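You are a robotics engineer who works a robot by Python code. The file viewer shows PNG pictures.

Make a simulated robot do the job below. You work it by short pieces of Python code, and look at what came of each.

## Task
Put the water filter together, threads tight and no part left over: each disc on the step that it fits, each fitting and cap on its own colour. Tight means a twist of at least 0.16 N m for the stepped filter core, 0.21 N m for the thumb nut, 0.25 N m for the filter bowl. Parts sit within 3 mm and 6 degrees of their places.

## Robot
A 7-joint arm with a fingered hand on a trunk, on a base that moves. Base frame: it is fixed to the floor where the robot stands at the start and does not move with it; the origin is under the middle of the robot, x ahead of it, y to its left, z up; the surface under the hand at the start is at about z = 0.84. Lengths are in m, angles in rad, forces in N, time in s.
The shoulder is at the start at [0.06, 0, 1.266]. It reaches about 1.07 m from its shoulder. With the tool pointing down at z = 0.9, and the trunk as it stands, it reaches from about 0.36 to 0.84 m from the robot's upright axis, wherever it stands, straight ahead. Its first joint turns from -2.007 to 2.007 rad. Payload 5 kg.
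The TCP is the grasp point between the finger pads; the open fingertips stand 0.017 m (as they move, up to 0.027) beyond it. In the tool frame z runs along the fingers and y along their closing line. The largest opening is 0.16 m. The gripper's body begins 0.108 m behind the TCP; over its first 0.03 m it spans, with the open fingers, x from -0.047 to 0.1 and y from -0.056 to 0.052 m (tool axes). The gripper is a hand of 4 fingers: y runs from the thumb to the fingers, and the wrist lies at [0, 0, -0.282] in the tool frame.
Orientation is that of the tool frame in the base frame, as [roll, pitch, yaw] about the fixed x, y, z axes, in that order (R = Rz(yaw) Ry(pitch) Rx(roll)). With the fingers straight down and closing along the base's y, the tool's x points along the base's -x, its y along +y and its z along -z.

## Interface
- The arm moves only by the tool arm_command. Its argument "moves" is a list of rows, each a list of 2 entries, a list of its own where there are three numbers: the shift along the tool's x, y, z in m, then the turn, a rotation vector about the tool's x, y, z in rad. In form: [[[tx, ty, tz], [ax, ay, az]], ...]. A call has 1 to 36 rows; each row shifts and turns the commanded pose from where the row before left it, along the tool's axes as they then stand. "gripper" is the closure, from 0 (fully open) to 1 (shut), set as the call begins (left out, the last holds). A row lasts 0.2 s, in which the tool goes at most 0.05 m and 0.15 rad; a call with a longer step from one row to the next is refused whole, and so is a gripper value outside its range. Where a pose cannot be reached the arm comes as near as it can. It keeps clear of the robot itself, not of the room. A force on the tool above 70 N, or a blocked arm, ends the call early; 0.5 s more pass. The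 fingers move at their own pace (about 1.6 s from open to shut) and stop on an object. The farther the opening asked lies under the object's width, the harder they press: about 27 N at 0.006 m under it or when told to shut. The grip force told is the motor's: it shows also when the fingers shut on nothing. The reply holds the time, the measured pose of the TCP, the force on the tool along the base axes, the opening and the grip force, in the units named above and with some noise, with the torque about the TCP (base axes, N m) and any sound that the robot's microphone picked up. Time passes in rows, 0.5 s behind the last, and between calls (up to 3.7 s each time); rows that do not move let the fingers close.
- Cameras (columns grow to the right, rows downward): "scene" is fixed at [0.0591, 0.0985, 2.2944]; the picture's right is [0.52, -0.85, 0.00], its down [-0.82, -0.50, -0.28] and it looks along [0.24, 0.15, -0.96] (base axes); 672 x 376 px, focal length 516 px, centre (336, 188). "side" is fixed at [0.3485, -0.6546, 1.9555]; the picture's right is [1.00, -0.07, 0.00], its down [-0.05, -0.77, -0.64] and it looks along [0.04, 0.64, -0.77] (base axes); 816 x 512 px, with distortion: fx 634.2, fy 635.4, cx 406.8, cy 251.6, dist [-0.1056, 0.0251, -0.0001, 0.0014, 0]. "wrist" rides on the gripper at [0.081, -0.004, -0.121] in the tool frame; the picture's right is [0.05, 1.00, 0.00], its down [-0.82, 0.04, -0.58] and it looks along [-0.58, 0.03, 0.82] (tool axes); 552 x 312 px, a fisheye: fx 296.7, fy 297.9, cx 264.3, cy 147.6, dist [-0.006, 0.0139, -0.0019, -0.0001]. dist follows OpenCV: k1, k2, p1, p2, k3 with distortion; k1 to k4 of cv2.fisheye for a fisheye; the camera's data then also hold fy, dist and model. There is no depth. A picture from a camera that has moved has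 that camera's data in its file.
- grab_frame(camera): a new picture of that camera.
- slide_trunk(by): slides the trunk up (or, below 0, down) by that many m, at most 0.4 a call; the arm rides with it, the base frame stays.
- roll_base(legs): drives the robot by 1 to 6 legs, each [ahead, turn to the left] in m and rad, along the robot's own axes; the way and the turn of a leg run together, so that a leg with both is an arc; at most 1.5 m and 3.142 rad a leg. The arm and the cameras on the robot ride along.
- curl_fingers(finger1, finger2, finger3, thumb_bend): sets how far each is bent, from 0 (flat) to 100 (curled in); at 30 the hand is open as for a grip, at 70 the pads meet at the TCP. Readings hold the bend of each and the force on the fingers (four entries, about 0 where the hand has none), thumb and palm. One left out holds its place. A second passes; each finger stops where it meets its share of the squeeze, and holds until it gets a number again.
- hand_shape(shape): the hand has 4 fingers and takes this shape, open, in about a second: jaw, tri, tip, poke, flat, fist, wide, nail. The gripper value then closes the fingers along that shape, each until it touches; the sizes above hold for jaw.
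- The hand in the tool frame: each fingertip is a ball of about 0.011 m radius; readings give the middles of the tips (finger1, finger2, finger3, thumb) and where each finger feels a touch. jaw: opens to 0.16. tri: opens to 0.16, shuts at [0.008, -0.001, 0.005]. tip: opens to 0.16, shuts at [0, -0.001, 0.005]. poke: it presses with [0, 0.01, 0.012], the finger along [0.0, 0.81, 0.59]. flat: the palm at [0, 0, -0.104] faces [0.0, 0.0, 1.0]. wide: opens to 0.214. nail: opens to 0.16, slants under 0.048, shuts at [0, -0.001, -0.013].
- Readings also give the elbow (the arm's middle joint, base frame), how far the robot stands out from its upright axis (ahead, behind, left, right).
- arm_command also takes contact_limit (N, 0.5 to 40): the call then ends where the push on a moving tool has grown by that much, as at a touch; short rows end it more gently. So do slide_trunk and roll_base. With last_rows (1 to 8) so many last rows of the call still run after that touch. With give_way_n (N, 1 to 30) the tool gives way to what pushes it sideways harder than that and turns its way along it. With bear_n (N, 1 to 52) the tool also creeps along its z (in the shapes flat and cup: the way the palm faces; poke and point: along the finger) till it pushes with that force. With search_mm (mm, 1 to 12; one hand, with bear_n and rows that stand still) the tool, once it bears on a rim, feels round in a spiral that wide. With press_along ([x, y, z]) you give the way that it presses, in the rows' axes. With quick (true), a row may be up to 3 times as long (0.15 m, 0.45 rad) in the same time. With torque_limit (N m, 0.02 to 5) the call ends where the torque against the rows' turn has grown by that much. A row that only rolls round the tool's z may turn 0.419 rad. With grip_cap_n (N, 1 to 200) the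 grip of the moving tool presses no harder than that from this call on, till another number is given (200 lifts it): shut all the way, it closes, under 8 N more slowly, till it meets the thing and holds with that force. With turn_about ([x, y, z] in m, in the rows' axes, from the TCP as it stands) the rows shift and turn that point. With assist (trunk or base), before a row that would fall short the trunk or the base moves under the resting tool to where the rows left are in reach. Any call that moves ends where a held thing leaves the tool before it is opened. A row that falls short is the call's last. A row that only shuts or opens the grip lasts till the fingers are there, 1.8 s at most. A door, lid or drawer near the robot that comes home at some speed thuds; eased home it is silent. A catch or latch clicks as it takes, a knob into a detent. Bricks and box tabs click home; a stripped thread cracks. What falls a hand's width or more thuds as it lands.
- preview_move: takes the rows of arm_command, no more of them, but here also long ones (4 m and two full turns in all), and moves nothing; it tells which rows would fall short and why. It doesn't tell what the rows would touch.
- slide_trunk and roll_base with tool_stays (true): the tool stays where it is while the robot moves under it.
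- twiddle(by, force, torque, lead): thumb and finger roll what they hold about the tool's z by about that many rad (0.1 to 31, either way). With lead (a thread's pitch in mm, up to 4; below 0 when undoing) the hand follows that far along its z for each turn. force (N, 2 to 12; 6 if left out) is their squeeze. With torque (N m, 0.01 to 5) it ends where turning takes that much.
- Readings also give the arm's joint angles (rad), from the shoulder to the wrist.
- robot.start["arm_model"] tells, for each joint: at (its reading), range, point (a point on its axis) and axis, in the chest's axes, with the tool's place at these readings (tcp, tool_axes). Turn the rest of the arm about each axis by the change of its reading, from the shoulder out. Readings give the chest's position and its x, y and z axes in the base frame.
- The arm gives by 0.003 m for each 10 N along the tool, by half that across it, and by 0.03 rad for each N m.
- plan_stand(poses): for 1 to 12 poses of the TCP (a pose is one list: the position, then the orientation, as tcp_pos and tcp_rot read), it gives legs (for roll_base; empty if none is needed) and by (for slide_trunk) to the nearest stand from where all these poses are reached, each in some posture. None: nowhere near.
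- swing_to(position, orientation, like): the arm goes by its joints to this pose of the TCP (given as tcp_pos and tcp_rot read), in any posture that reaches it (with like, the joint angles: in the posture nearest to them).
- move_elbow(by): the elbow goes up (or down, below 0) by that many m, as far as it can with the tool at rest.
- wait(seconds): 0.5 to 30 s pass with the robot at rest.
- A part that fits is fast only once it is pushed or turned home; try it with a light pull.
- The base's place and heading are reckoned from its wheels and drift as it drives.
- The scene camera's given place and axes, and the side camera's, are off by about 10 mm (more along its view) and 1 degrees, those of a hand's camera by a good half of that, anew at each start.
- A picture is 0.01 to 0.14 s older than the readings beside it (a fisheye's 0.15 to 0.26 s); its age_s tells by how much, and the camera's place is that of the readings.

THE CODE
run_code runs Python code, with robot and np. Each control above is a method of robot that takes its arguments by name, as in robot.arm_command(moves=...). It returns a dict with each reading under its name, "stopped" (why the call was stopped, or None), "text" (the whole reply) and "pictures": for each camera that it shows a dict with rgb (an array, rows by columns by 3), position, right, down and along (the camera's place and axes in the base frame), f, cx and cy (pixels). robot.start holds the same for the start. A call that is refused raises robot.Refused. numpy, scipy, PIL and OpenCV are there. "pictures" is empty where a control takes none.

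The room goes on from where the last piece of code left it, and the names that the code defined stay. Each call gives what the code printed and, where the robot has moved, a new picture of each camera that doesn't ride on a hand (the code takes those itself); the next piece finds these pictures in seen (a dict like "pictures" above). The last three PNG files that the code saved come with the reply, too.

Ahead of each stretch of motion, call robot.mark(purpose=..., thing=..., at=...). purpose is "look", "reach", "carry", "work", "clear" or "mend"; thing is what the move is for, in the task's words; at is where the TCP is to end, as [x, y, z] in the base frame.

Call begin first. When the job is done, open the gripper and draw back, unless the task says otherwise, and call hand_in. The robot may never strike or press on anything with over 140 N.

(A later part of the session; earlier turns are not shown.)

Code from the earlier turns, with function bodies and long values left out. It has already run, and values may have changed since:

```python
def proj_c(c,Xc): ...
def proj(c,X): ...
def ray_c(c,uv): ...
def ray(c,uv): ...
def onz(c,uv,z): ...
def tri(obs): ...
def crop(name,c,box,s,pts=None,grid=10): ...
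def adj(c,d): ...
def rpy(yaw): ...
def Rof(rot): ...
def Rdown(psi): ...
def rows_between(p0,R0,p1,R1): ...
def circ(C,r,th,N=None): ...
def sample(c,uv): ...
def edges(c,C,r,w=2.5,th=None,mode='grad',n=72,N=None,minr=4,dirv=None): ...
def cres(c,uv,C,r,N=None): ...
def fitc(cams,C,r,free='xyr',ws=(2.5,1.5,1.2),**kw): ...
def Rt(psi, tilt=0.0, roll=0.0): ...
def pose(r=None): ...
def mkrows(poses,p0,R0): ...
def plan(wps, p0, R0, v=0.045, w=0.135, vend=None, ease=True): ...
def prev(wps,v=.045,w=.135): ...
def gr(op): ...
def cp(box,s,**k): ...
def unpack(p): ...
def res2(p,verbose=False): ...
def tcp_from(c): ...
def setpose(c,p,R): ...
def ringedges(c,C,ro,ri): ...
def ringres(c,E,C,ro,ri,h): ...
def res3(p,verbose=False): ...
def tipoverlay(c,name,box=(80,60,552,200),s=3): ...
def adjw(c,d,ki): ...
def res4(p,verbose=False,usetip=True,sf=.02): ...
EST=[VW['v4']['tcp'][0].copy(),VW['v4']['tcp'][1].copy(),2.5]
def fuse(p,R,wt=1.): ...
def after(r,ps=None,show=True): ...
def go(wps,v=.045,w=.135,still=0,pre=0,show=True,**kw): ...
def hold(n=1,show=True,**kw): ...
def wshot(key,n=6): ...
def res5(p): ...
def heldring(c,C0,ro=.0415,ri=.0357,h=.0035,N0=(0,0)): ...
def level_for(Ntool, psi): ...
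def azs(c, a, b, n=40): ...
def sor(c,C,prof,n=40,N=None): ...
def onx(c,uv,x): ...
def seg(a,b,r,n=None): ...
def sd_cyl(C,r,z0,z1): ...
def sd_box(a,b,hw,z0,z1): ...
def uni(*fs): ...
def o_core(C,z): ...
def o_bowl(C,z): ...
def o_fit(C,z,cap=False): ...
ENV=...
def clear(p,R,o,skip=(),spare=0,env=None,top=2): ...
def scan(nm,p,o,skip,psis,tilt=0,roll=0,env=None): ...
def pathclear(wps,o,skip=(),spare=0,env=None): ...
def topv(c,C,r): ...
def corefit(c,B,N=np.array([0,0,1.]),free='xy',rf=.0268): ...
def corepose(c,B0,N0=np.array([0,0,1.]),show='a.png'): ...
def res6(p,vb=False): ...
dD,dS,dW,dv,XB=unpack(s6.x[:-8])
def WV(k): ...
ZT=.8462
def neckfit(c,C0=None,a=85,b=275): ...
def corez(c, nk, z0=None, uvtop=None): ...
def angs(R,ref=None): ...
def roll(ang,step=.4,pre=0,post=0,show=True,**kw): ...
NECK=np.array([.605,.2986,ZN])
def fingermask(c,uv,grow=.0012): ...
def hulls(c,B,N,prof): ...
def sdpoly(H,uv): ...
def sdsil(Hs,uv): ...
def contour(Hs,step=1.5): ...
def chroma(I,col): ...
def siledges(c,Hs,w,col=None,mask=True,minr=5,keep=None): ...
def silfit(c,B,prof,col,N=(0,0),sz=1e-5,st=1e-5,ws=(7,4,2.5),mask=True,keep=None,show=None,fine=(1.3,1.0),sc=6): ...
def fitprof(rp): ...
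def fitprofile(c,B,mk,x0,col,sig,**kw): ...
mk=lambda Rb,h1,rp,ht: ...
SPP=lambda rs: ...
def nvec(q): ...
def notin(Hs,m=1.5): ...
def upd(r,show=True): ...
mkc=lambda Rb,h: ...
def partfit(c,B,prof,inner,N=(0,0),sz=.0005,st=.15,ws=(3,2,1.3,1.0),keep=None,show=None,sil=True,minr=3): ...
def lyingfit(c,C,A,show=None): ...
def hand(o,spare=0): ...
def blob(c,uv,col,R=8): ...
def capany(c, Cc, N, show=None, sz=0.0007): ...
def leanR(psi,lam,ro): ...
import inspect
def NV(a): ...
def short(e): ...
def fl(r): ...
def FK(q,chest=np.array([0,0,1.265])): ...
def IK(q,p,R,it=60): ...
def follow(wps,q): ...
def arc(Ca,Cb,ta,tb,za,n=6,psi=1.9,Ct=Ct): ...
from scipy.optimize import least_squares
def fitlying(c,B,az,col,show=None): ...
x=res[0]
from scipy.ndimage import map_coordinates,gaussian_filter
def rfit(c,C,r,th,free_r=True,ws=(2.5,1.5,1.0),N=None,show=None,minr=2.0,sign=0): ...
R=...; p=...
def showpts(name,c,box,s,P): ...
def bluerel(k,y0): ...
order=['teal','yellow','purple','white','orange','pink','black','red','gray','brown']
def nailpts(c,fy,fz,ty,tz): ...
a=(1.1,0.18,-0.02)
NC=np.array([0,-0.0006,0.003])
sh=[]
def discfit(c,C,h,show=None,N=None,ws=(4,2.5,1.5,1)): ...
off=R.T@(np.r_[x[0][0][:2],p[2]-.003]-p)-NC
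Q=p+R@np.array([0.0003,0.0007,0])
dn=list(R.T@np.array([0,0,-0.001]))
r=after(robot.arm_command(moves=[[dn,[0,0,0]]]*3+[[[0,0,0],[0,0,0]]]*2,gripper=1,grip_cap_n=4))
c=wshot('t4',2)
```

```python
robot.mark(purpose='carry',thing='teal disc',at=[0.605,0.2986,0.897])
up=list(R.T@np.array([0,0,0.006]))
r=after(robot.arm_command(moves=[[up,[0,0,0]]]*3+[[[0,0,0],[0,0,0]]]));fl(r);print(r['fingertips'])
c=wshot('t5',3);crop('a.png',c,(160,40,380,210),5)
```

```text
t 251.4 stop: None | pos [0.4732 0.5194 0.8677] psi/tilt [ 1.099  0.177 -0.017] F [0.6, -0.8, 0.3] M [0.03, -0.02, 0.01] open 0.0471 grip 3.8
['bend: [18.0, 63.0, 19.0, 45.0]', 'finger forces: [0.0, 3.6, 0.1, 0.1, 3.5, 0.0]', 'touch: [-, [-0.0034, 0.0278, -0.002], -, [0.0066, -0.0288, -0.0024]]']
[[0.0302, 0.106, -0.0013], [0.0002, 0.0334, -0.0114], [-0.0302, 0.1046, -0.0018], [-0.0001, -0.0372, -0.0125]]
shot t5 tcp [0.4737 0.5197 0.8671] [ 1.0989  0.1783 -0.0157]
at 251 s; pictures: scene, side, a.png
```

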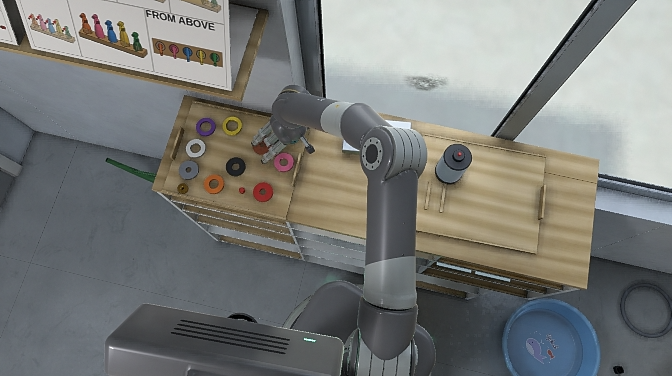

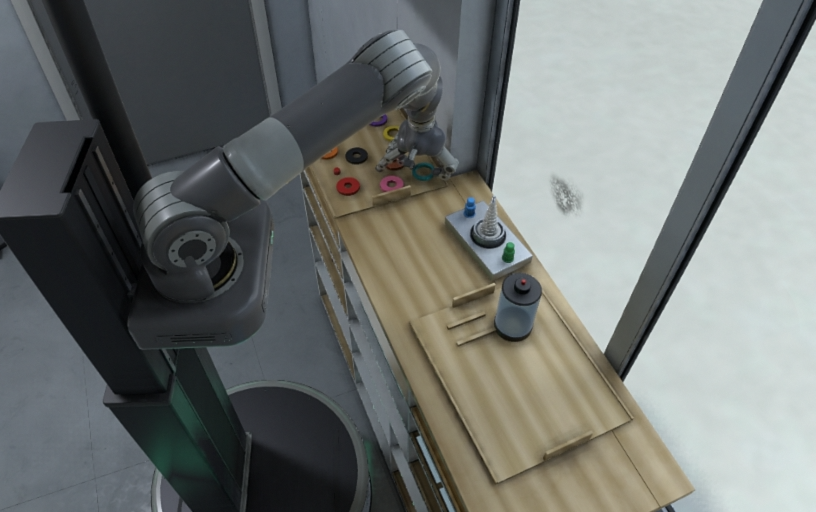

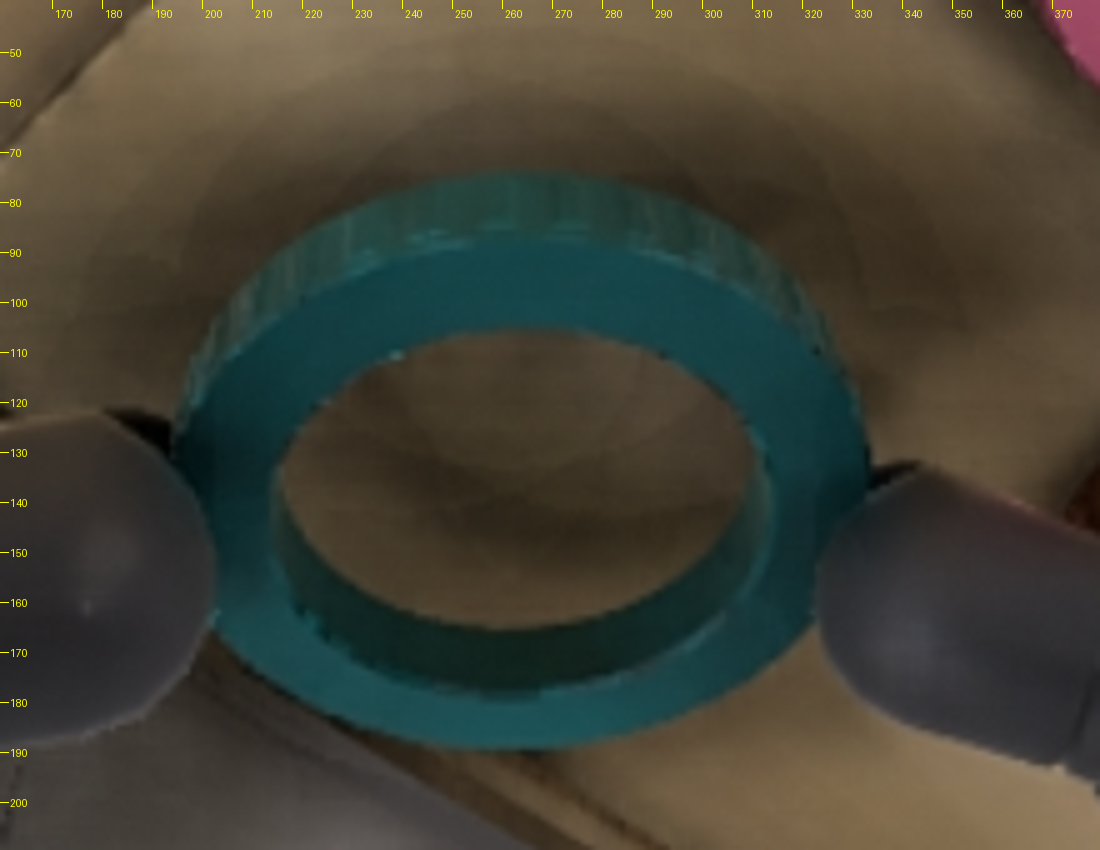

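```python
def edgepts(c,im,Cc,r,D,N,w,minr=3.0):
    P0=proj(c,Cc+r*D);P1=proj(c,Cc+(r+1e-4)*D);Tn=proj(c,Cc+r*(D+1e-2*np.cross(N,D)))-P0
    n=np.c_[Tn[:,1],-Tn[:,0]];n/=np.linalg.norm(n,axis=1)[:,None];n*=np.sign(((P1-P0)*n).sum(1))[:,None]
    ss=np.arange(-w-.5,w+.51,.1);S_=P0[:,None]+ss[None,:,None]*n[:,None]
    V=np.stack([map_coordinates(im[...,k],[S_[...,1],S_[...,0]],order=1) for k in range(3)],-1)
    g=np.linalg.norm(V[:,10:]-V[:,:-10],axis=2);i=g.argmax(1);ok=(i>0)&(i<g.shape[1]-1)&(g.max(1)>minr)
    # centroid of the gradient peak
    wt=np.clip(g-0.6*g.max(1)[:,None],0,None)*(abs(np.arange(g.shape[1])[None]-i[:,None])<9)
    s=(wt*ss[5:-5]).sum(1)/np.maximum(wt.sum(1),1e-9)
    ok&=(P0[:,0]>2)&(P0[:,0]<549)&(P0[:,1]>2)&(P0[:,1]<309)
    return P0+s[:,None]*n,n,ok
def mfit(c,x0,circles,sig,ws=(4,2.5,1.5,1.2),show=None,extra=None,minr=3.0):
    """x=[X,Y,Z,nx,ny]+extra params; circles(x)-> list of (dz,r,angles); sig: prior sigmas"""
    im=gaussian_filter(c['rgb'].astype(float),(0.7,0.7,0));x0=np.array(x0,float);sig=np.array(sig,float)
    sc=np.where(np.arange(len(x0))//3==1,1e-3,1e-3);sc[3:5]=0.02
    def geo(x):
        N=NV(x[3:5]);u=np.array(c['position'])-x0[:3];u=u-N*(u@N);u/=np.linalg.norm(u);v=np.cross(N,u);out=[]
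        for dz,r,th in circles(x):
            t=np.radians(np.array(th,float));out.append((x[:3]+dz*N,r,np.cos(t)[:,None]*u+np.sin(t)[:,None]*v,N))
        return out
    y=np.zeros(len(x0))
    for w in ws:
        Es=[edgepts(c,im,*g,w,minr) for g in geo(x0+y*sc)]
        def f(y):
            rs=[((proj(c,Cc+r*D)-E)*n).sum(1)[ok] for (Cc,r,D,N),(E,n,ok) in zip(geo(x0+y*sc),Es)]
            return np.r_[np.concatenate(rs),0.3*y*sc/sig]
        s=least_squares(f,y,lambda y:np.array([(f(y+.01*e)-f(y))/.01 for e in np.eye(len(y))]).T,loss='soft_l1',f_scale=max(.25,w/6),max_nfev=12);y=s.x
    if show is not None: show.extend([E[ok] for E,n,ok in Es])
    return x0+y*sc,round(float(np.median(abs(s.fun[:-len(y)]))),2),[int(ok.sum()) for E,n,ok in Es]
thA=np.arange(128,233,5);thB=np.arange(-55,56,5);thC=np.arange(-62,63,6);thD=np.arange(128,233,6)
for k in ['t1','t2','t3']:
    cc=WV(k);sh=[]
    x0={'t1':[0.4762,0.52],'t2':[0.4742,0.520],'t3':[0.4738,0.5195]}[k]
    x=mfit(cc,x0+[0.8548,0,0,0.029,0.029,0.0207,0.0207],lambda x:[(0,x[5],thA),(-0.0086,x[6],thB),(0,x[7],thC),(-0.0086,x[8],thD)],[.01,.01,1e-5,1e-4,1e-4,.002,.002,.002,.002],show=sh)
    print(k,x)
showpts('a.png',cc,(160,40,380,210),5,np.vstack(sh))
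```

```text
t1 (array([ 0.4761,  0.52  ,  0.8548, -0.    ,  0.    ,  0.0292,  0.0292,  0.0212,  0.0211]), 0.13, [21, 23, 21, 18])
t2 (array([ 0.4744,  0.5202,  0.8548,  0.    , -0.    ,  0.0288,  0.0293,  0.0213,  0.0208]), 0.15, [21, 23, 20, 17])
t3 (array([ 0.475 ,  0.52  ,  0.8548,  0.    , -0.    ,  0.0298,  0.0294,  0.0212,  0.0216]), 0.17, [21, 23, 21, 18])
at 251 s; pictures: a.png
```

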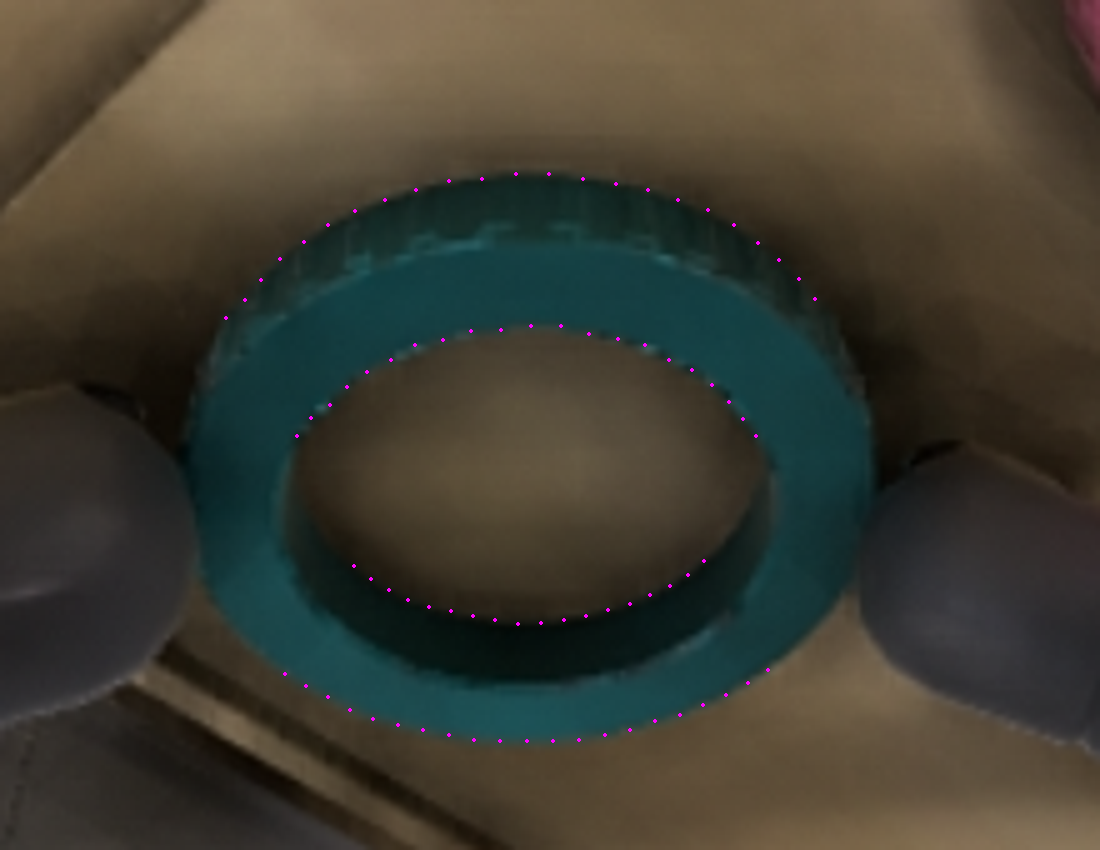

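```python
RO=0.0292;TH=0.0086
def hole(i): return 0.0211-0.0015*i
def dcirc(h,inner=True):
    return (lambda x:[(0,RO,thA),(-TH,RO,thB),(0,h,thC)]+([(-TH,h,thD)] if (inner and h>0.009) else []))
def heldfit(c,Ct,Nt,h,show=None,sz=0.0005,ws=(4,2.5,1.5,1.2),inner=True,st=0.2):
    p,R=c['tcp'];C=p+R@Ct;N=R@Nt
    x,e,n=mfit(c,np.r_[C,N[:2]/N[2]],dcirc(h,inner),[.005,.005,sz,st,st],show=show,ws=ws)
    return x,R.T@(x[:3]-p),R.T@NV(x[3:5]),e,n
c=WV('t4');p,R=c['tcp'];Ct=R.T@(np.array([0.4745,0.520,0.8548])-p);Nt=R.T@[0,0,1.]
for k in ['t4','t5']:
    sh=[];x,Ct,Nt,e,n=heldfit(WV(k),Ct,Nt,hole(0),sh,sz=.002);print(k,x,Ct,Nt,e,n)
showpts('a.png',WV('t5'),(160,40,380,210),5,np.vstack(sh))
print(level_for(Nt,1.3),NECK)
```

```text
t4 [ 0.4736  0.5202  0.8557 -0.0074 -0.0005] [-0.0012 -0.001  -0.0041] [-0.1734  0.0362 -0.9842] 0.18 [21, 22, 21, 18]
t5 [ 0.4747  0.5196  0.8718 -0.0293 -0.0071] [-0.0012 -0.0009 -0.0045] [-0.158   0.0383 -0.9867] 0.18 [21, 22, 21, 18]
[ 0.1587 -0.0388] [0.605  0.2986 0.8914]
at 251 s; pictures: a.png
```

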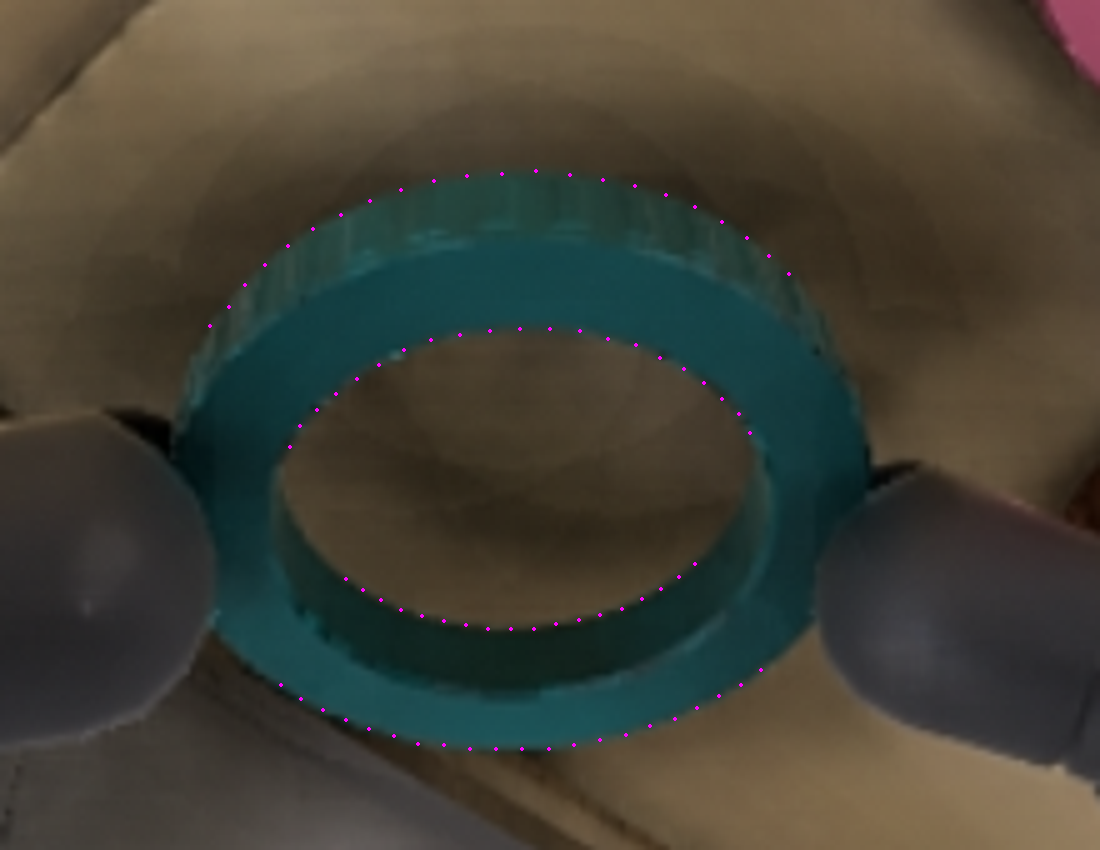

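```python
ENV.pop('teal',None)
lv=level_for(Nt,1.3);a=(1.3,float(lv[0]),float(lv[1]));Rq=Rt(*a)
def tcp_for(xy,zb,Rq,Ct): return np.r_[xy[:2],zb+TH]-Rq@Ct
Q=tcp_for(NECK,1.007,Rq,Ct)
wps=[(0.474,0.492,0.90,1.12,0.18,-0.025),(0.497,0.425,0.968,1.2,0.17,-0.03),(Q[0]-0.042,Q[1]+0.042,Q[2]+0.002)+a,(Q[0]-0.006,Q[1]+0.006,Q[2])+a,(Q[0],Q[1],Q[2]-0.02)+a,tuple(tcp_for(NECK,0.925,Rq,Ct))+a]
print(Q,pathclear(wps,0.047,('floor','brown'),spare=1))
for zb in (0.90,0.893,0.8876): print(zb,clear(tcp_for(NECK,zb,Rq,Ct),Rq,0.047,('floor',),1,None,5))
```

```text
[0.6039 0.2985 1.011 ] ((3.5, 'f1', 'pink'), array([0.474, 0.515, 0.873]))
0.9 [(5.2, 'f2', 'core'), (7.4, 'th', 'core'), (14.3, 'palm', 'core'), (14.6, 'th', 'neck'), (15.6, 'f2', 'neck')]
0.893 [(3.9, 'f2', 'core'), (6.0, 'th', 'core'), (7.4, 'palm', 'core'), (7.6, 'th', 'neck'), (8.6, 'f2', 'neck')]
0.8876 [(2.2, 'palm', 'core'), (2.2, 'th', 'neck'), (3.2, 'f2', 'neck'), (3.4, 'f2', 'core'), (5.1, 'th', 'core')]
at 251 s; pictures: none, as the robot has not moved
```

```python
wps[0]=(0.474,0.50,0.90,1.12,0.18,-0.025)
r=go(wps,v=0.033,still=1);fl(r);print(r['joint angles'])
c=wshot('t6',4)
crop('a.png',c,(150,20,380,260),4)
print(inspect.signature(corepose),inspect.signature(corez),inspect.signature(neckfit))
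```

```text
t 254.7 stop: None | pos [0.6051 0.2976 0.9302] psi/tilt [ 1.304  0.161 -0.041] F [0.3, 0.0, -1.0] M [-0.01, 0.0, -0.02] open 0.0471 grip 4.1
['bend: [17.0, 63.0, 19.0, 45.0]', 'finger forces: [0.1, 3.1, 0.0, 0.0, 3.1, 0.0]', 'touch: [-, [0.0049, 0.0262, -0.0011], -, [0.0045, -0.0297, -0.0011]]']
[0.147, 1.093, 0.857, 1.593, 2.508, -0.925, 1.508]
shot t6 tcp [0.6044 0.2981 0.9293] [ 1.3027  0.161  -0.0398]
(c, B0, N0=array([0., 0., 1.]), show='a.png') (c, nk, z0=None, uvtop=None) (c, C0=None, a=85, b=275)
at 255 s; pictures: scene, side, a.png
```

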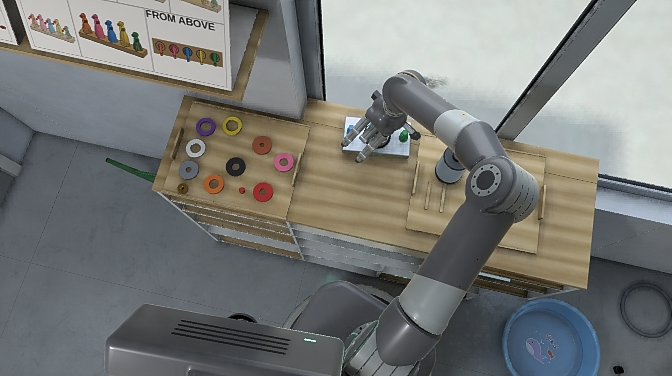

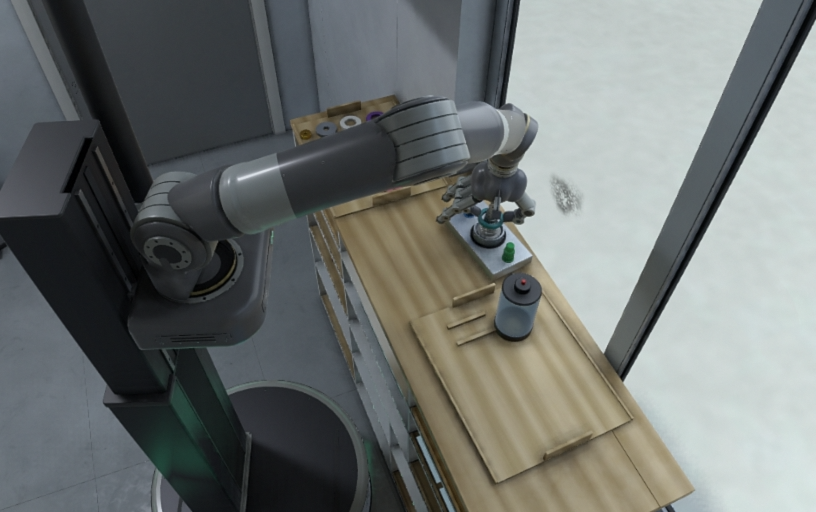

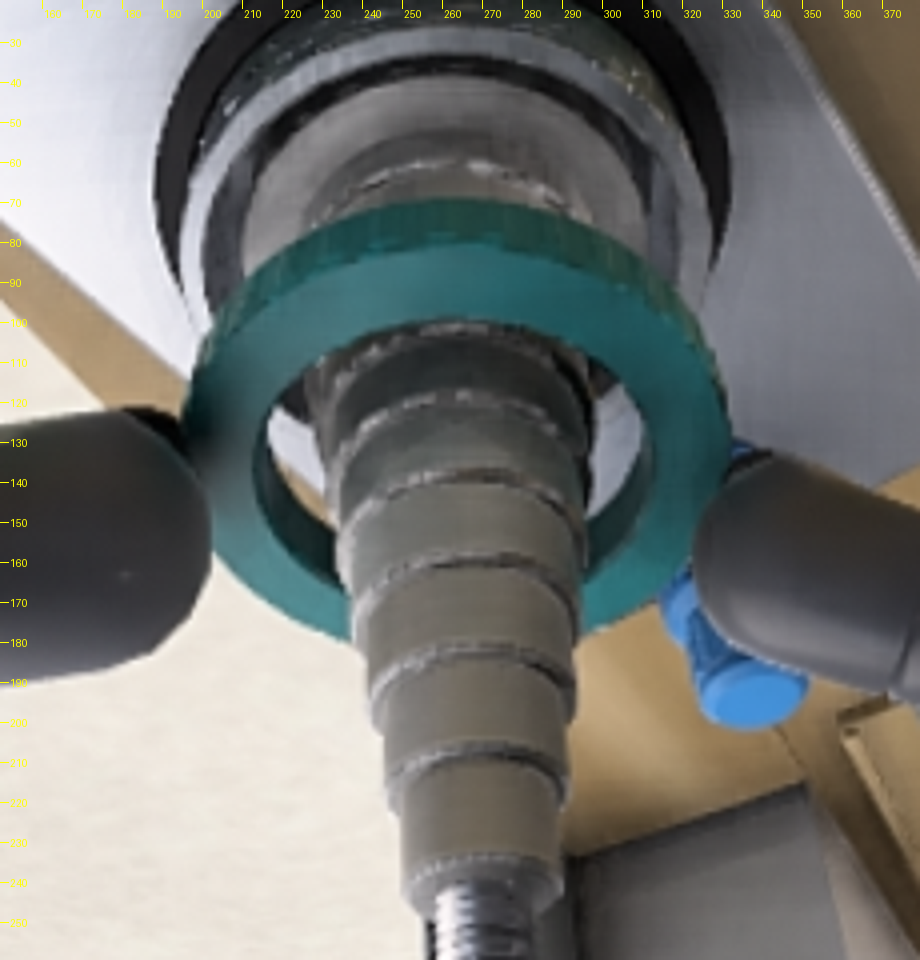

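```python
p,R=c['tcp'];sh=[]
thA2=np.r_[np.arange(112,146,4),np.arange(215,249,4)]
def heldfit(c,Ct,Nt,h,show=None,sz=0.0005,ws=(4,2.5,1.5,1.2),A=thA,D=thD,C_=thC,st=0.2):
    p,R=c['tcp'];C=p+R@Ct;N=R@Nt
    cs=lambda x:[(0,RO,A),(-TH,RO,thB)]+([(0,h,C_)] if len(C_) else [])+([(-TH,h,D)] if len(D) else [])
    x,e,n=mfit(c,np.r_[C,N[:2]/N[2]],cs,[.005,.005,sz,st,st],show=show,ws=ws)
    return x,R.T@(x[:3]-p),R.T@NV(x[3:5]),e,n
x,Ct2,Nt2,e,n=heldfit(c,Ct+[0.002,0,0.0005],Nt,hole(0),sh,sz=.002,A=np.r_[np.arange(122,146,3),np.arange(216,240,3)],D=np.r_[np.arange(104,128,4),np.arange(234,258,4)]);print(x,Ct2,Nt2,e,n)
# neck rim and flange
xn=mfit(c,[0.605,0.2986,0.8914,0,0,0.0348,0.0318,0.027],lambda x:[(0,x[5],np.arange(-95,96,5)),(0,x[6],np.arange(-85,86,5)),(-0.0038,x[7],np.arange(-80,81,5))],[.01,.01,1e-5,1e-4,1e-4,.001,.001,.001],show=sh,ws=(3,2,1.2));print(xn)
showpts('a.png',c,(150,10,380,260),4,np.vstack(sh))
```

```text
[ 0.6056  0.2983  0.9303  0.034  -0.0224] [-0.0006 -0.0011 -0.001 ] [-0.1478  0.0007 -0.989 ] 0.15 [15, 23, 18, 12]
(array([0.6053, 0.2985, 0.8914, 0.    , 0.    , 0.0352, 0.0319, 0.0272]), 0.21, [37, 31, 33])
at 255 s; pictures: a.png
```

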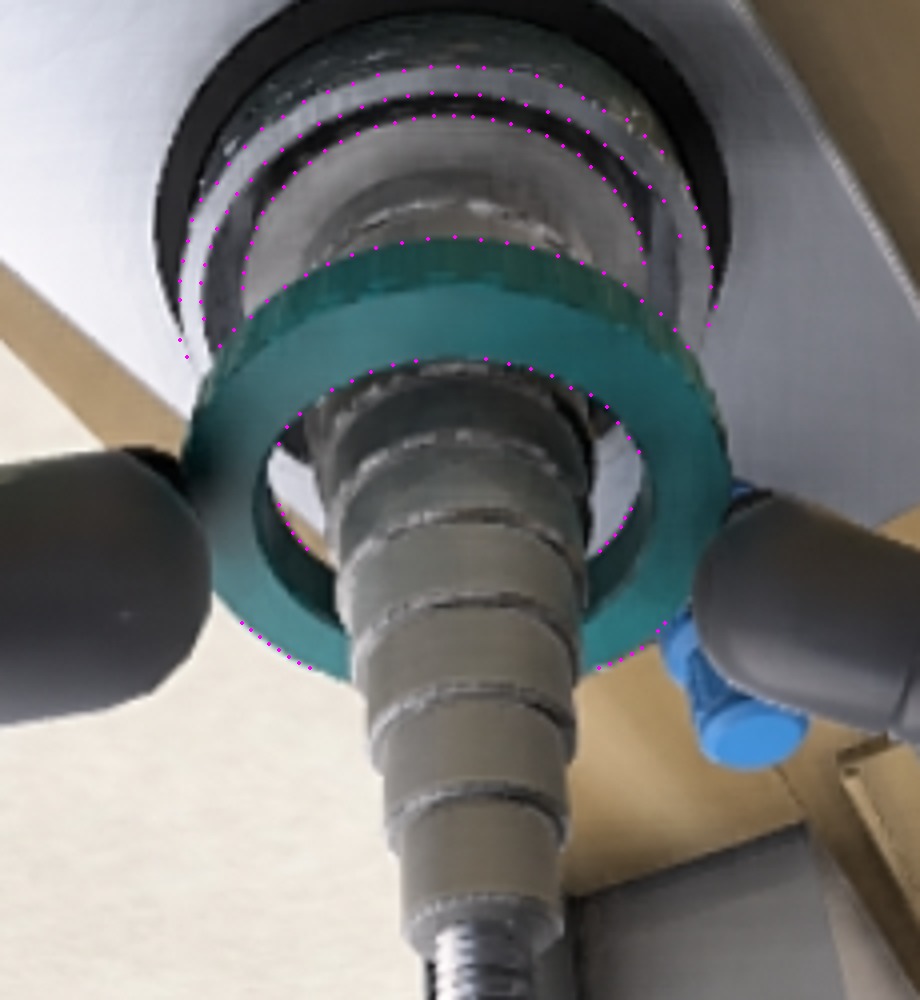

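```python
lv=level_for(Nt2,1.3);a=(1.3,float(lv[0]),float(lv[1])-0.005);Rq=Rt(*a)
Q=tcp_for(xn[0],0.8915,Rq,Ct2);print(Q)
r=go([tuple(Q)+a],v=0.009);fl(r)
c=wshot('t7',2);crop('a.png',c,(150,20,380,260),4)
```

```text
[0.6041 0.2984 0.8991]
t 256.2 stop: None | pos [0.6047 0.2986 0.8989] psi/tilt [ 1.3    0.149 -0.004] F [0.6, -0.8, -0.3] M [0.02, 0.02, -0.01] open 0.0471 grip 4.1
['bend: [17.0, 63.0, 19.0, 45.0]', 'finger forces: [0.1, 3.4, 0.0, 0.0, 3.6, 0.0]', 'touch: [-, [0.0048, 0.0278, -0.0013], -, [0.0011, -0.0289, -0.0014]]']
shot t7 tcp [0.6043 0.2991 0.8991] [ 1.2999  0.1491 -0.0033]
at 256 s; pictures: scene, side, a.png
```

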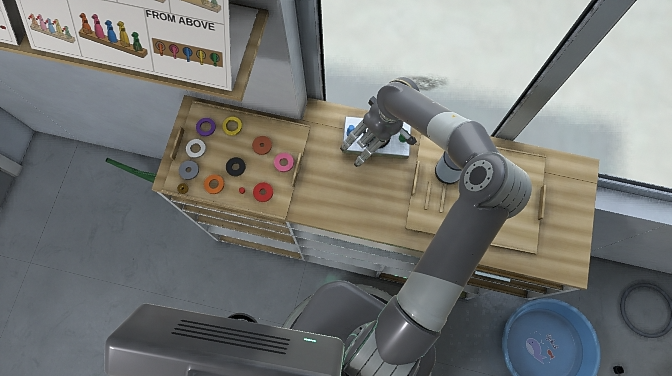

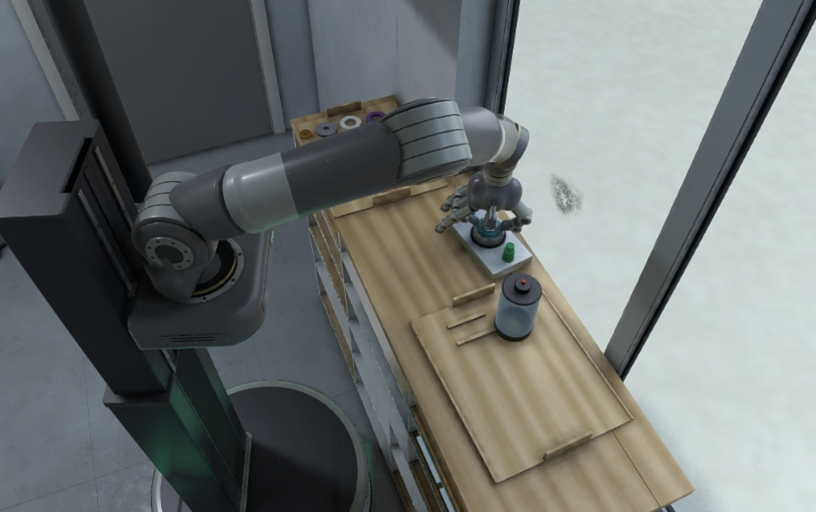

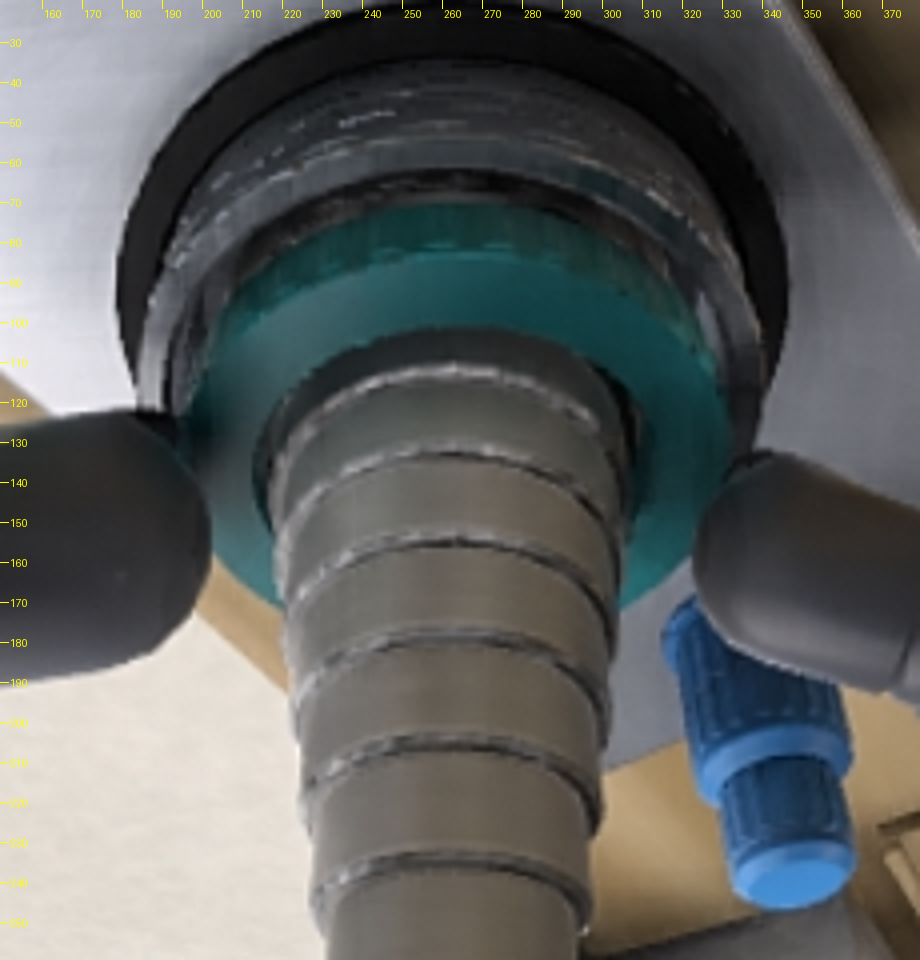

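```python
sh=[];A3=np.r_[np.arange(112,132,3),np.arange(230,250,3)]
print(heldfit(c,Ct2,Nt2,hole(0),sh,sz=.002,A=A3,D=[],ws=(2.5,1.5,1.2)))
robot.mark(purpose='clear',thing='teal disc',at=[0.604,0.30,0.93])
r=go([(EST[0][0],EST[0][1],0.925)+a],v=0.014,pre=2,gripper=gr(.053),grip_cap_n=9);fl(r);print(r['fingertips'])
c=wshot('t8',3);sh=[]
def seatfit(c,i,show=None,N0=(0,0)):
    zt=0.8876+0.009*i+TH
    xn=mfit(c,[0.605,0.2986,0.8914,0,0],lambda x:[(0,0.0352,np.arange(-95,96,5))]+([(0,0.0319,np.arange(-85,86,5))] if i<2 else []),[.01,.01,1e-5,1e-4,1e-4],show=show,ws=(3,2,1.2))
    x=mfit(c,[xn[0][0],xn[0][1],zt,0,0],lambda x:[(0,RO,np.r_[np.arange(84,130,4),np.arange(232,278,4)]),(0,RO-.0002,np.arange(-60,61,5)),(0,hole(i),np.arange(-60,61,6))],[.0004,.0004,.01,.2,.2],show=show,ws=(3,2,1.2))
    return xn,x,round(x[0][2]-zt,4)
print(seatfit(c,0,sh))
showpts('a.png',c,(150,10,380,260),4,np.vstack(sh))
```

```text
(array([ 0.6052,  0.299 ,  0.9007, -0.0158,  0.0569]), array([-0.0004, -0.0008, -0.0016]), array([-0.1982,  0.0337, -0.9796]), 0.14, [13, 17, 20])
t 258.1 stop: None | pos [0.604  0.2989 0.9246] psi/tilt [ 1.298  0.143 -0.01 ] F [0.7, -0.6, -1.1] M [0.0, 0.05, -0.02] open 0.0528 grip 0.1
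['bend: [2.0, 60.0, 3.0, 43.0]', 'finger forces: [0.0, 0.0, 0.0, 0.1, 0.1, 0.1]']
[[0.0298, 0.125, -0.0141], [0.0003, 0.037, -0.0081], [-0.0302, 0.1216, -0.0118], [0.0003, -0.0389, -0.0096]]
shot t8 tcp [0.6045 0.2993 0.9245] [ 1.2975  0.1426 -0.0089]
((array([ 0.6056,  0.2989,  0.8914, -0.    ,  0.    ]), 0.29, [35, 33]), (array([0.6053, 0.2967, 0.8993, 0.0032, 0.0606]), 0.28, [20, 21, 18]), np.float64(0.0031))
at 258 s; pictures: scene, side, a.png
```

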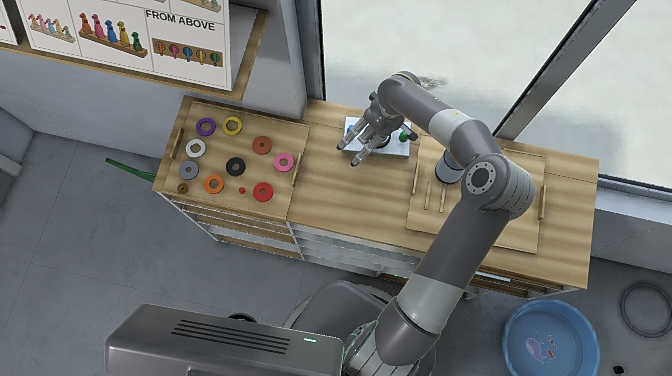

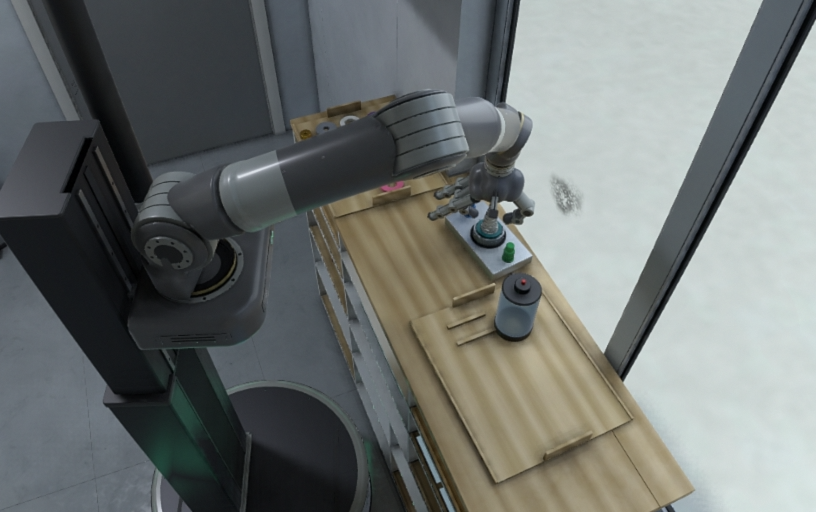

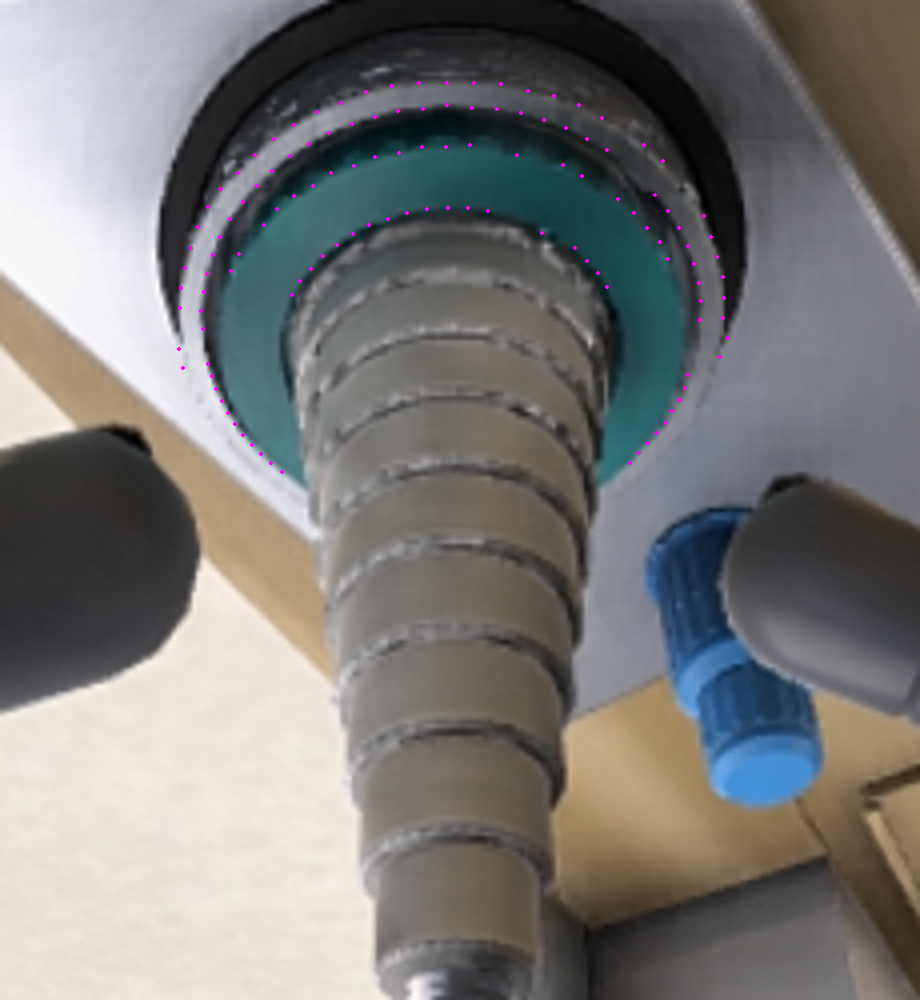

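```python
SHAPE='tip'
print(hand(0.066,0)['th'][[0,8,16,-1]],hand(0.066,0)['f2'][[0,8,16,-1]])
# update disc places from the wrist pictures taken so far
c=WV('t0');DP={}
for i,nm in enumerate(order):
    if nm in('yellow','purple','pink','red','orange'):
        uv=proj(c,np.r_[XB[nm][:2],.8548]);x=mfit(c,np.r_[XB[nm][:2]+[.002,.003],.8548,0,0],lambda x:[(0,RO,np.arange(100,261,8)),(-TH,RO,np.arange(-70,71,8)),(0,hole(i),np.arange(-70,71,10))],[.01,.01,1e-5,1e-4,1e-4],ws=(4,2.5,1.5));print(nm,x,x[0][:2]-XB[nm][:2])
for i,nm in enumerate(order):
    if i==0: continue
    for tl in ([0.08,0.16] if i<3 else [0]):
        scan(nm,np.r_[XB[nm][:2],ZT+0.0185],0.066,('floor',)+tuple(order[:i+1]),np.arange(-0.4,3.1,.15),tl,0.0)
```

```text
[[ 0.     -0.046   0.0045  0.012 ]
 [ 0.     -0.0604 -0.0375  0.0165]
 [ 0.     -0.0573 -0.077   0.017 ]
 [ 0.     -0.04   -0.11    0.017 ]] [[ 0.      0.0435  0.006   0.0115]
 [ 0.      0.062  -0.036   0.014 ]
 [ 0.      0.0553 -0.078   0.015 ]
 [ 0.      0.045  -0.1     0.015 ]]
yellow (array([ 0.4088,  0.6982,  0.8548,  0.    , -0.    ]), 0.2, [21, 18, 15]) [0.0028 0.0081]
purple (array([ 0.3628,  0.7681,  0.8548,  0.    , -0.    ]), 0.2, [21, 18, 11]) [0.0018 0.0116]
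orange (array([ 0.2239,  0.6388,  0.8548,  0.    , -0.    ]), 0.3, [20, 18, 15]) [-0.0025  0.0098]
pink (array([ 0.3923,  0.4956,  0.8548,  0.    , -0.    ]), 0.12, [20, 7, 15]) [0.0012 0.0033]
red (array([ 0.2816,  0.498 ,  0.8548,  0.    , -0.    ]), 0.15, [21, 18, 15]) [-0.0014  0.0047]
-- yellow tilt 0.08
-0.4:-40.8 f3-wall/-23; -0.2:-29 f3-wall/-14.6; -0.1:-15.1 f3-wall/-4.5; 0.1:0.5 f3-wall/-10.7; 0.2:2 f2-purple/-10.7; 0.4:-1.5 f2-purple/-10.7; 0.5:-3.1 f2-purple/-10.7; 0.7:-2.9 f2-purple/-5.9; 0.8:-1.1 f2-purple/-10.7; 1.0:2.6 f2-purple/-8.7; 1.1:5.3 f1-white/-5.9; 1.3:4.9 th-wall/-2.1; 1.4:-1.3 th-wall/-5.9; 1.6:-6.2 th-wall/-6.2; 1.7:-9.6 th-wall/-9.6; 1.9:-11.6 th-wall/-11.6; 2.0:-12 th-wall/-12; 2.2:-10.9 th-wall/-10.9; 2.3:-8.3 th-wall/-8.3; 2.5:-4.2 th-wall/-7.3; 2.6:-8.6 cam-wall/-10.7; 2.8:-18.2 cam-wall/-18.2; 2.9:-26.1 cam-wall/-26.1; 3.1:-32.2 cam-wall/-32.2
-- yellow tilt 0.16
-0.4:-39.9 f3-wall/-23; -0.2:-27.9 f3-wall/-14.7; -0.1:-14 f3-wall/-4.5; 0.1:1.7 f3-wall/-13; 0.2:2 f2-purple/-13; 0.4:-1.5 f2-purple/-13; 0.5:-3 f2-purple/-12.6; 0.7:-3 f2-purple/-4.4; 0.8:-1.2 f2-purple/-11.1; 1.0:2.6 f2-purple/-9; 1.1:2.8 f1-white/-3.5; 1.3:7.5 th-wall/-0.5; 1.4:0.8 th-wall/-3.5; 1.6:-4.7 th-wall/-4.7; 1.7:-8.8 th-wall/-8.8; 1.9:-11.4 th-wall/-11.4; 2.0:-12.5 th-wall/-12.5; 2.2:-12 th-wall/-12; 2.3:-10 th-wall/-10; 2.5:-9.5 wrist-wall/-9.5; 2.6:-15 wrist-wall/-15; 2.8:-24.9 cam-wall/-24.9; 2.9:-33.6 cam-wall/-33.6; 3.1:-40.4 cam-wall/-40.4
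-- purple tilt 0.08
-0.4:-19.9 f3-wall/-2.1; -0.2:-8.1 f3-wall/6.3; -0.1:5.8 f3-wall/16.4; 0.1:21.4 f3-wall/14.8; 0.2:14.6 f2-LH2/8.2; 0.4:6.2 f2-LH2/4.8; 0.5:-0.9 f2-LH2/-0.9; 0.7:-3.3 f2-LH2/-7.4; 0.8:-0.1 f2-LH2/-16.5; 1.0:-5.8 f1-LH2/-7; 1.1:-14.5 f1-LH2/0; 1.3:0.2 f2-white/-8; 1.4:-5.1 f2-white/-14.7; 1.6:-10.4 f3-LH2/-10.7; 1.7:-10.3 f2-white/-10.3; 1.9:-10.3 f2-white/-10.3; 2.0:-8.8 f2-white/-8.8; 2.2:-4.8 f2-white/-5.9; 2.3:0.6 f2-white/-4.1; 2.5:6.7 f2-white/2.9; 2.6:6.4 f1-black/12.3; 2.8:2.7 cam-wall/2.7; 2.9:-5.2 cam-wall/-5.2; 3.1:-11.3 cam-wall/-11.3
-- purple tilt 0.16
-0.4:-19 f3-wall/-2.1; -0.2:-7 f3-wall/6.3; -0.1:6.9 f3-wall/16.4; 0.1:22 f2-LH2/13.2; 0.2:13.3 f2-LH2/7.3; 0.4:5 f2-LH2/3.7; 0.5:-1.7 f2-LH2/-1.7; 0.7:-3.1 f2-LH2/-8.2; 0.8:0.4 f2-LH2/-16.2; 1.0:-6.7 f1-LH2/-7.4; 1.1:-14.1 f1-LH2/0.2; 1.3:0.2 f2-white/-8; 1.4:-4.8 f2-white/-15.2; 1.6:-8.8 f2-white/-12.2; 1.7:-10.2 f2-white/-10.2; 1.9:-10.2 f2-white/-10.2; 2.0:-9 f2-white/-9; 2.2:-5.1 f2-white/-5.1; 2.3:0.2 f2-white/-2.1; 2.5:4.4 f1-black/4; 2.6:4.1 f1-black/5.9; 2.8:-4 cam-wall/-4; 2.9:-12.7 cam-wall/-12.7; 3.1:-19.5 cam-wall/-19.5
-- white tilt 0
-0.4:-1.4 f2-LH2/-1.4; -0.2:-6.7 f2-LH2/-6.7; -0.1:-10.4 f2-LH2/-10.4; 0.1:-11.3 f2-LH2/-11.3; 0.2:-11.3 f2-LH2/-11.3; 0.4:-11.4 f2-LH2/-11.4; 0.5:-11.3 f2-LH2/-11.3; 0.7:-11.3 f2-LH2/-11.3; 0.8:-10.6 f2-LH2/-10.6; 1.0:-7 f2-LH2/-7; 1.1:-1.8 f2-LH2/-1.8; 1.3:1.9 f2-gray/1.2; 1.4:-4.2 f2-gray/-5.1; 1.6:-9.3 f2-gray/-9.3; 1.7:-10.3 f2-gray/-10.3; 1.9:-10.3 f2-gray/-10.3; 2.0:-10.3 f2-gray/-10.3; 2.2:-10.3 f2-gray/-10.3; 2.3:-6.8 f2-gray/-8.3; 2.5:-1.1 f2-gray/-7.7; 2.6:5.1 f2-gray/1.2; 2.8:1.5 th-LH2/-4.1; 2.9:-2.9 th-LH2/-8.3; 3.1:-6.1 th-LH2/-8
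-- orange tilt 0
-0.4:10.6 f1-gray/-8.3; -0.2:8.5 f2-gray/-8.3; -0.1:6.1 f2-gray/-8.3; 0.1:5.5 f2-gray/-8.3; 0.2:6.8 f2-gray/-10.4; 0.4:9 f3-gray/-12.6; 0.5:12.2 f1-nut/-12.6; 0.7:11.8 f2-nut/-7.4; 0.8:7 th-black/-8.8; 1.0:1.9 th-black/-12.6; 1.1:-1.9 th-black/-12.6; 1.3:-3.7 th-black/-3.7; 1.4:-3.3 th-black/-3.3; 1.6:-0.8 th-black/-0.8; 1.7:3.5 th-black/3.5; 1.9:9 th-black/9; 2.0:15.3 th-black/15.3; 2.2:22 th-black/22; 2.3:28.9 th-black/28.9; 2.5:23.7 th-gray/23.7; 2.6:17.5 th-gray/17.5; 2.8:12.2 th-gray/12.2; 2.9:8.1 th-gray/8.1; 3.1:5.6 th-gray/-0.7
-- pink tilt 0
-0.4:-9.1 th-LH/-9.1; -0.2:-11.4 th-LH/-11.4; -0.1:-15 th-LH/-15; 0.1:-16.4 th-LH/-16.4; 0.2:-16.5 th-LH/-16.5; 0.4:-16.9 th-LH/-16.9; 0.5:-16.6 th-LH/-16.6; 0.7:-16.5 th-LH/-16.5; 0.8:-15.3 th-LH/-15.3; 1.0:-11.7 th-LH/-11.7; 1.1:-8.1 th-LH/-8.3; 1.3:-2.1 th-LH/-8.3; 1.4:5 th-LH/-8.3; 1.6:8.3 f3-red/-6.6; 1.7:7.7 f3-red/-8.3; 1.9:7.7 f3-red/-8.3; 2.0:7.9 f3-red/-8.3; 2.2:14.2 f2-LH/-7.2; 2.3:5.9 f2-LH/2.2; 2.5:-1.9 f2-LH/-1.9; 2.6:-8.7 f2-LH/-8.7; 2.8:-11.3 f2-LH/-11.3; 2.9:-14.3 f2-LH/-14.3; 3.1:-16.5 f2-LH/-16.5
-- black tilt 0
-0.4:13.2 th-rcap/13.2; -0.2:18.8 th-rcap/18.8; -0.1:25.2 th-rcap/22.2; 0.1:13.2 f1-gray/10.6; 0.2:7.7 f1-gray/3.1; 0.4:7.7 f1-gray/2; 0.5:7.7 f1-gray/7.8; 0.7:7.7 f3-gray/11.8; 0.8:7.7 f3-gray/3.7; 1.0:7.7 f3-gray/1.8; 1.1:9.2 f3-gray/6.8; 1.3:9.7 th-brown/9.7; 1.4:9.7 th-brown/9.7; 1.6:11.5 th-brown/11.5; 1.7:15.1 th-brown/15.1; 1.9:20 th-brown/13.9; 2.0:16.7 f2-rcap/7.1; 2.2:11 f2-rcap/5.4; 2.3:7.3 f2-rcap/-0; 2.5:6.3 f2-rcap/-8.3; 2.6:7.7 f1-red/-8.3; 2.8:7.7 f1-red/-8.3; 2.9:7.7 f1-red/-8.2; 3.1:7.7 f3-red/-8.3
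-- red tilt 0
-0.4:11.2 f3-brown/12.1; -0.2:21.4 f2-rcap/21.4; -0.1:14.4 f2-rcap/14.4; 0.1:7.8 f2-rcap/7.8; 0.2:1.9 f2-rcap/1.9; 0.4:-2.1 f2-rcap/-2.1; 0.5:-2.8 f2-rcap/-2.8; 0.7:0 f2-rcap/0; 0.8:5.3 f2-rcap/5.3; 1.0:11.7 f2-rcap/11.7; 1.1:18.6 f2-rcap/18.6; 1.3:25.3 f2-rcap/25.3; 1.4:31.8 f2-rcap/31.8; 1.6:38.2 f2-rcap/38.2; 1.7:44.4 f2-rcap/44.4; 1.9:50.4 f2-rcap/50.4; 2.0:55.4 th-brown/55.4; 2.2:53.1 th-rcap/53.1; 2.3:47 th-rcap/47; 2.5:40.7 th-rcap/40.7; 2.6:34 th-rcap/34; 2.8:27.2 th-rcap/27.2; 2.9:20.3 th-rcap/20.3; 3.1:13.5 th-rcap/13.5
-- gray tilt 0
-0.4:-6.6 f3-LH2/-6; -0.2:-8 f2-LH2/-15.1; -0.1:-11.1 f2-LH2/-11.1; 0.1:-5.3 f2-LH2/-5.3; 0.2:3 f2-LH2/3; 0.4:11.7 f2-LH2/11.7; 0.5:20.4 f2-LH2/20.4; 0.7:28.7 f2-LH2/28.6; 0.8:25.3 f2-nut/25.3; 1.0:19 f2-nut/19; 1.1:12.6 f2-nut/12.6; 1.3:6.1 f2-nut/6.1; 1.4:-0.7 f2-nut/-0.7; 1.6:-7.2 f2-nut/-7.2; 1.7:-11.6 f2-nut/-11.6; 1.9:-14.5 f2-nut/-14.5; 2.0:-13.4 f2-nut/-13.4; 2.2:-9.1 f2-nut/-9.1; 2.3:-4 f2-nut/-4; 2.5:2.9 f2-nut/2.9; 2.6:5.5 th-LH2/5.5; 2.8:0.1 th-LH2/0.1; 2.9:-4.2 th-LH2/-4.2; 3.1:-6.6 th-LH2/-6.6
-- brown tilt 0
-0.4:3.8 f3-wall/21.3; -0.2:15.5 f3-wall/29.5; -0.1:29.3 f3-wall/39.4; 0.1:44.8 f3-wall/50.7; 0.2:50.9 th-LH/50.9; 0.4:50.4 th-LH/50.4; 0.5:52.2 th-LH/52.2; 0.7:53 box-wall/53; 0.8:54.3 box-wall/54.3; 1.0:55.2 palm-wall/55.2; 1.1:45.7 f1-rcap/44.5; 1.3:28.3 f1-rcap/33.4; 1.4:13.8 f1-rcap/26.7; 1.6:7.8 f1-rcap/26.3; 1.7:13.5 f1-rcap/32.4; 1.9:16.4 f3-rcap/33.5; 2.0:8.1 f3-rcap/27.2; 2.2:11.3 f3-rcap/25.9; 2.3:24.5 f3-rcap/31.4; 2.5:24.4 f1-LH/38.2; 2.6:11.8 f1-LH/29.3; 2.8:1.5 f1-LH/22; 2.9:-6.4 f1-LH/16.7; 3.1:-11.7 f1-LH/13.6
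at 258 s; pictures: none, as the robot has not moved
```

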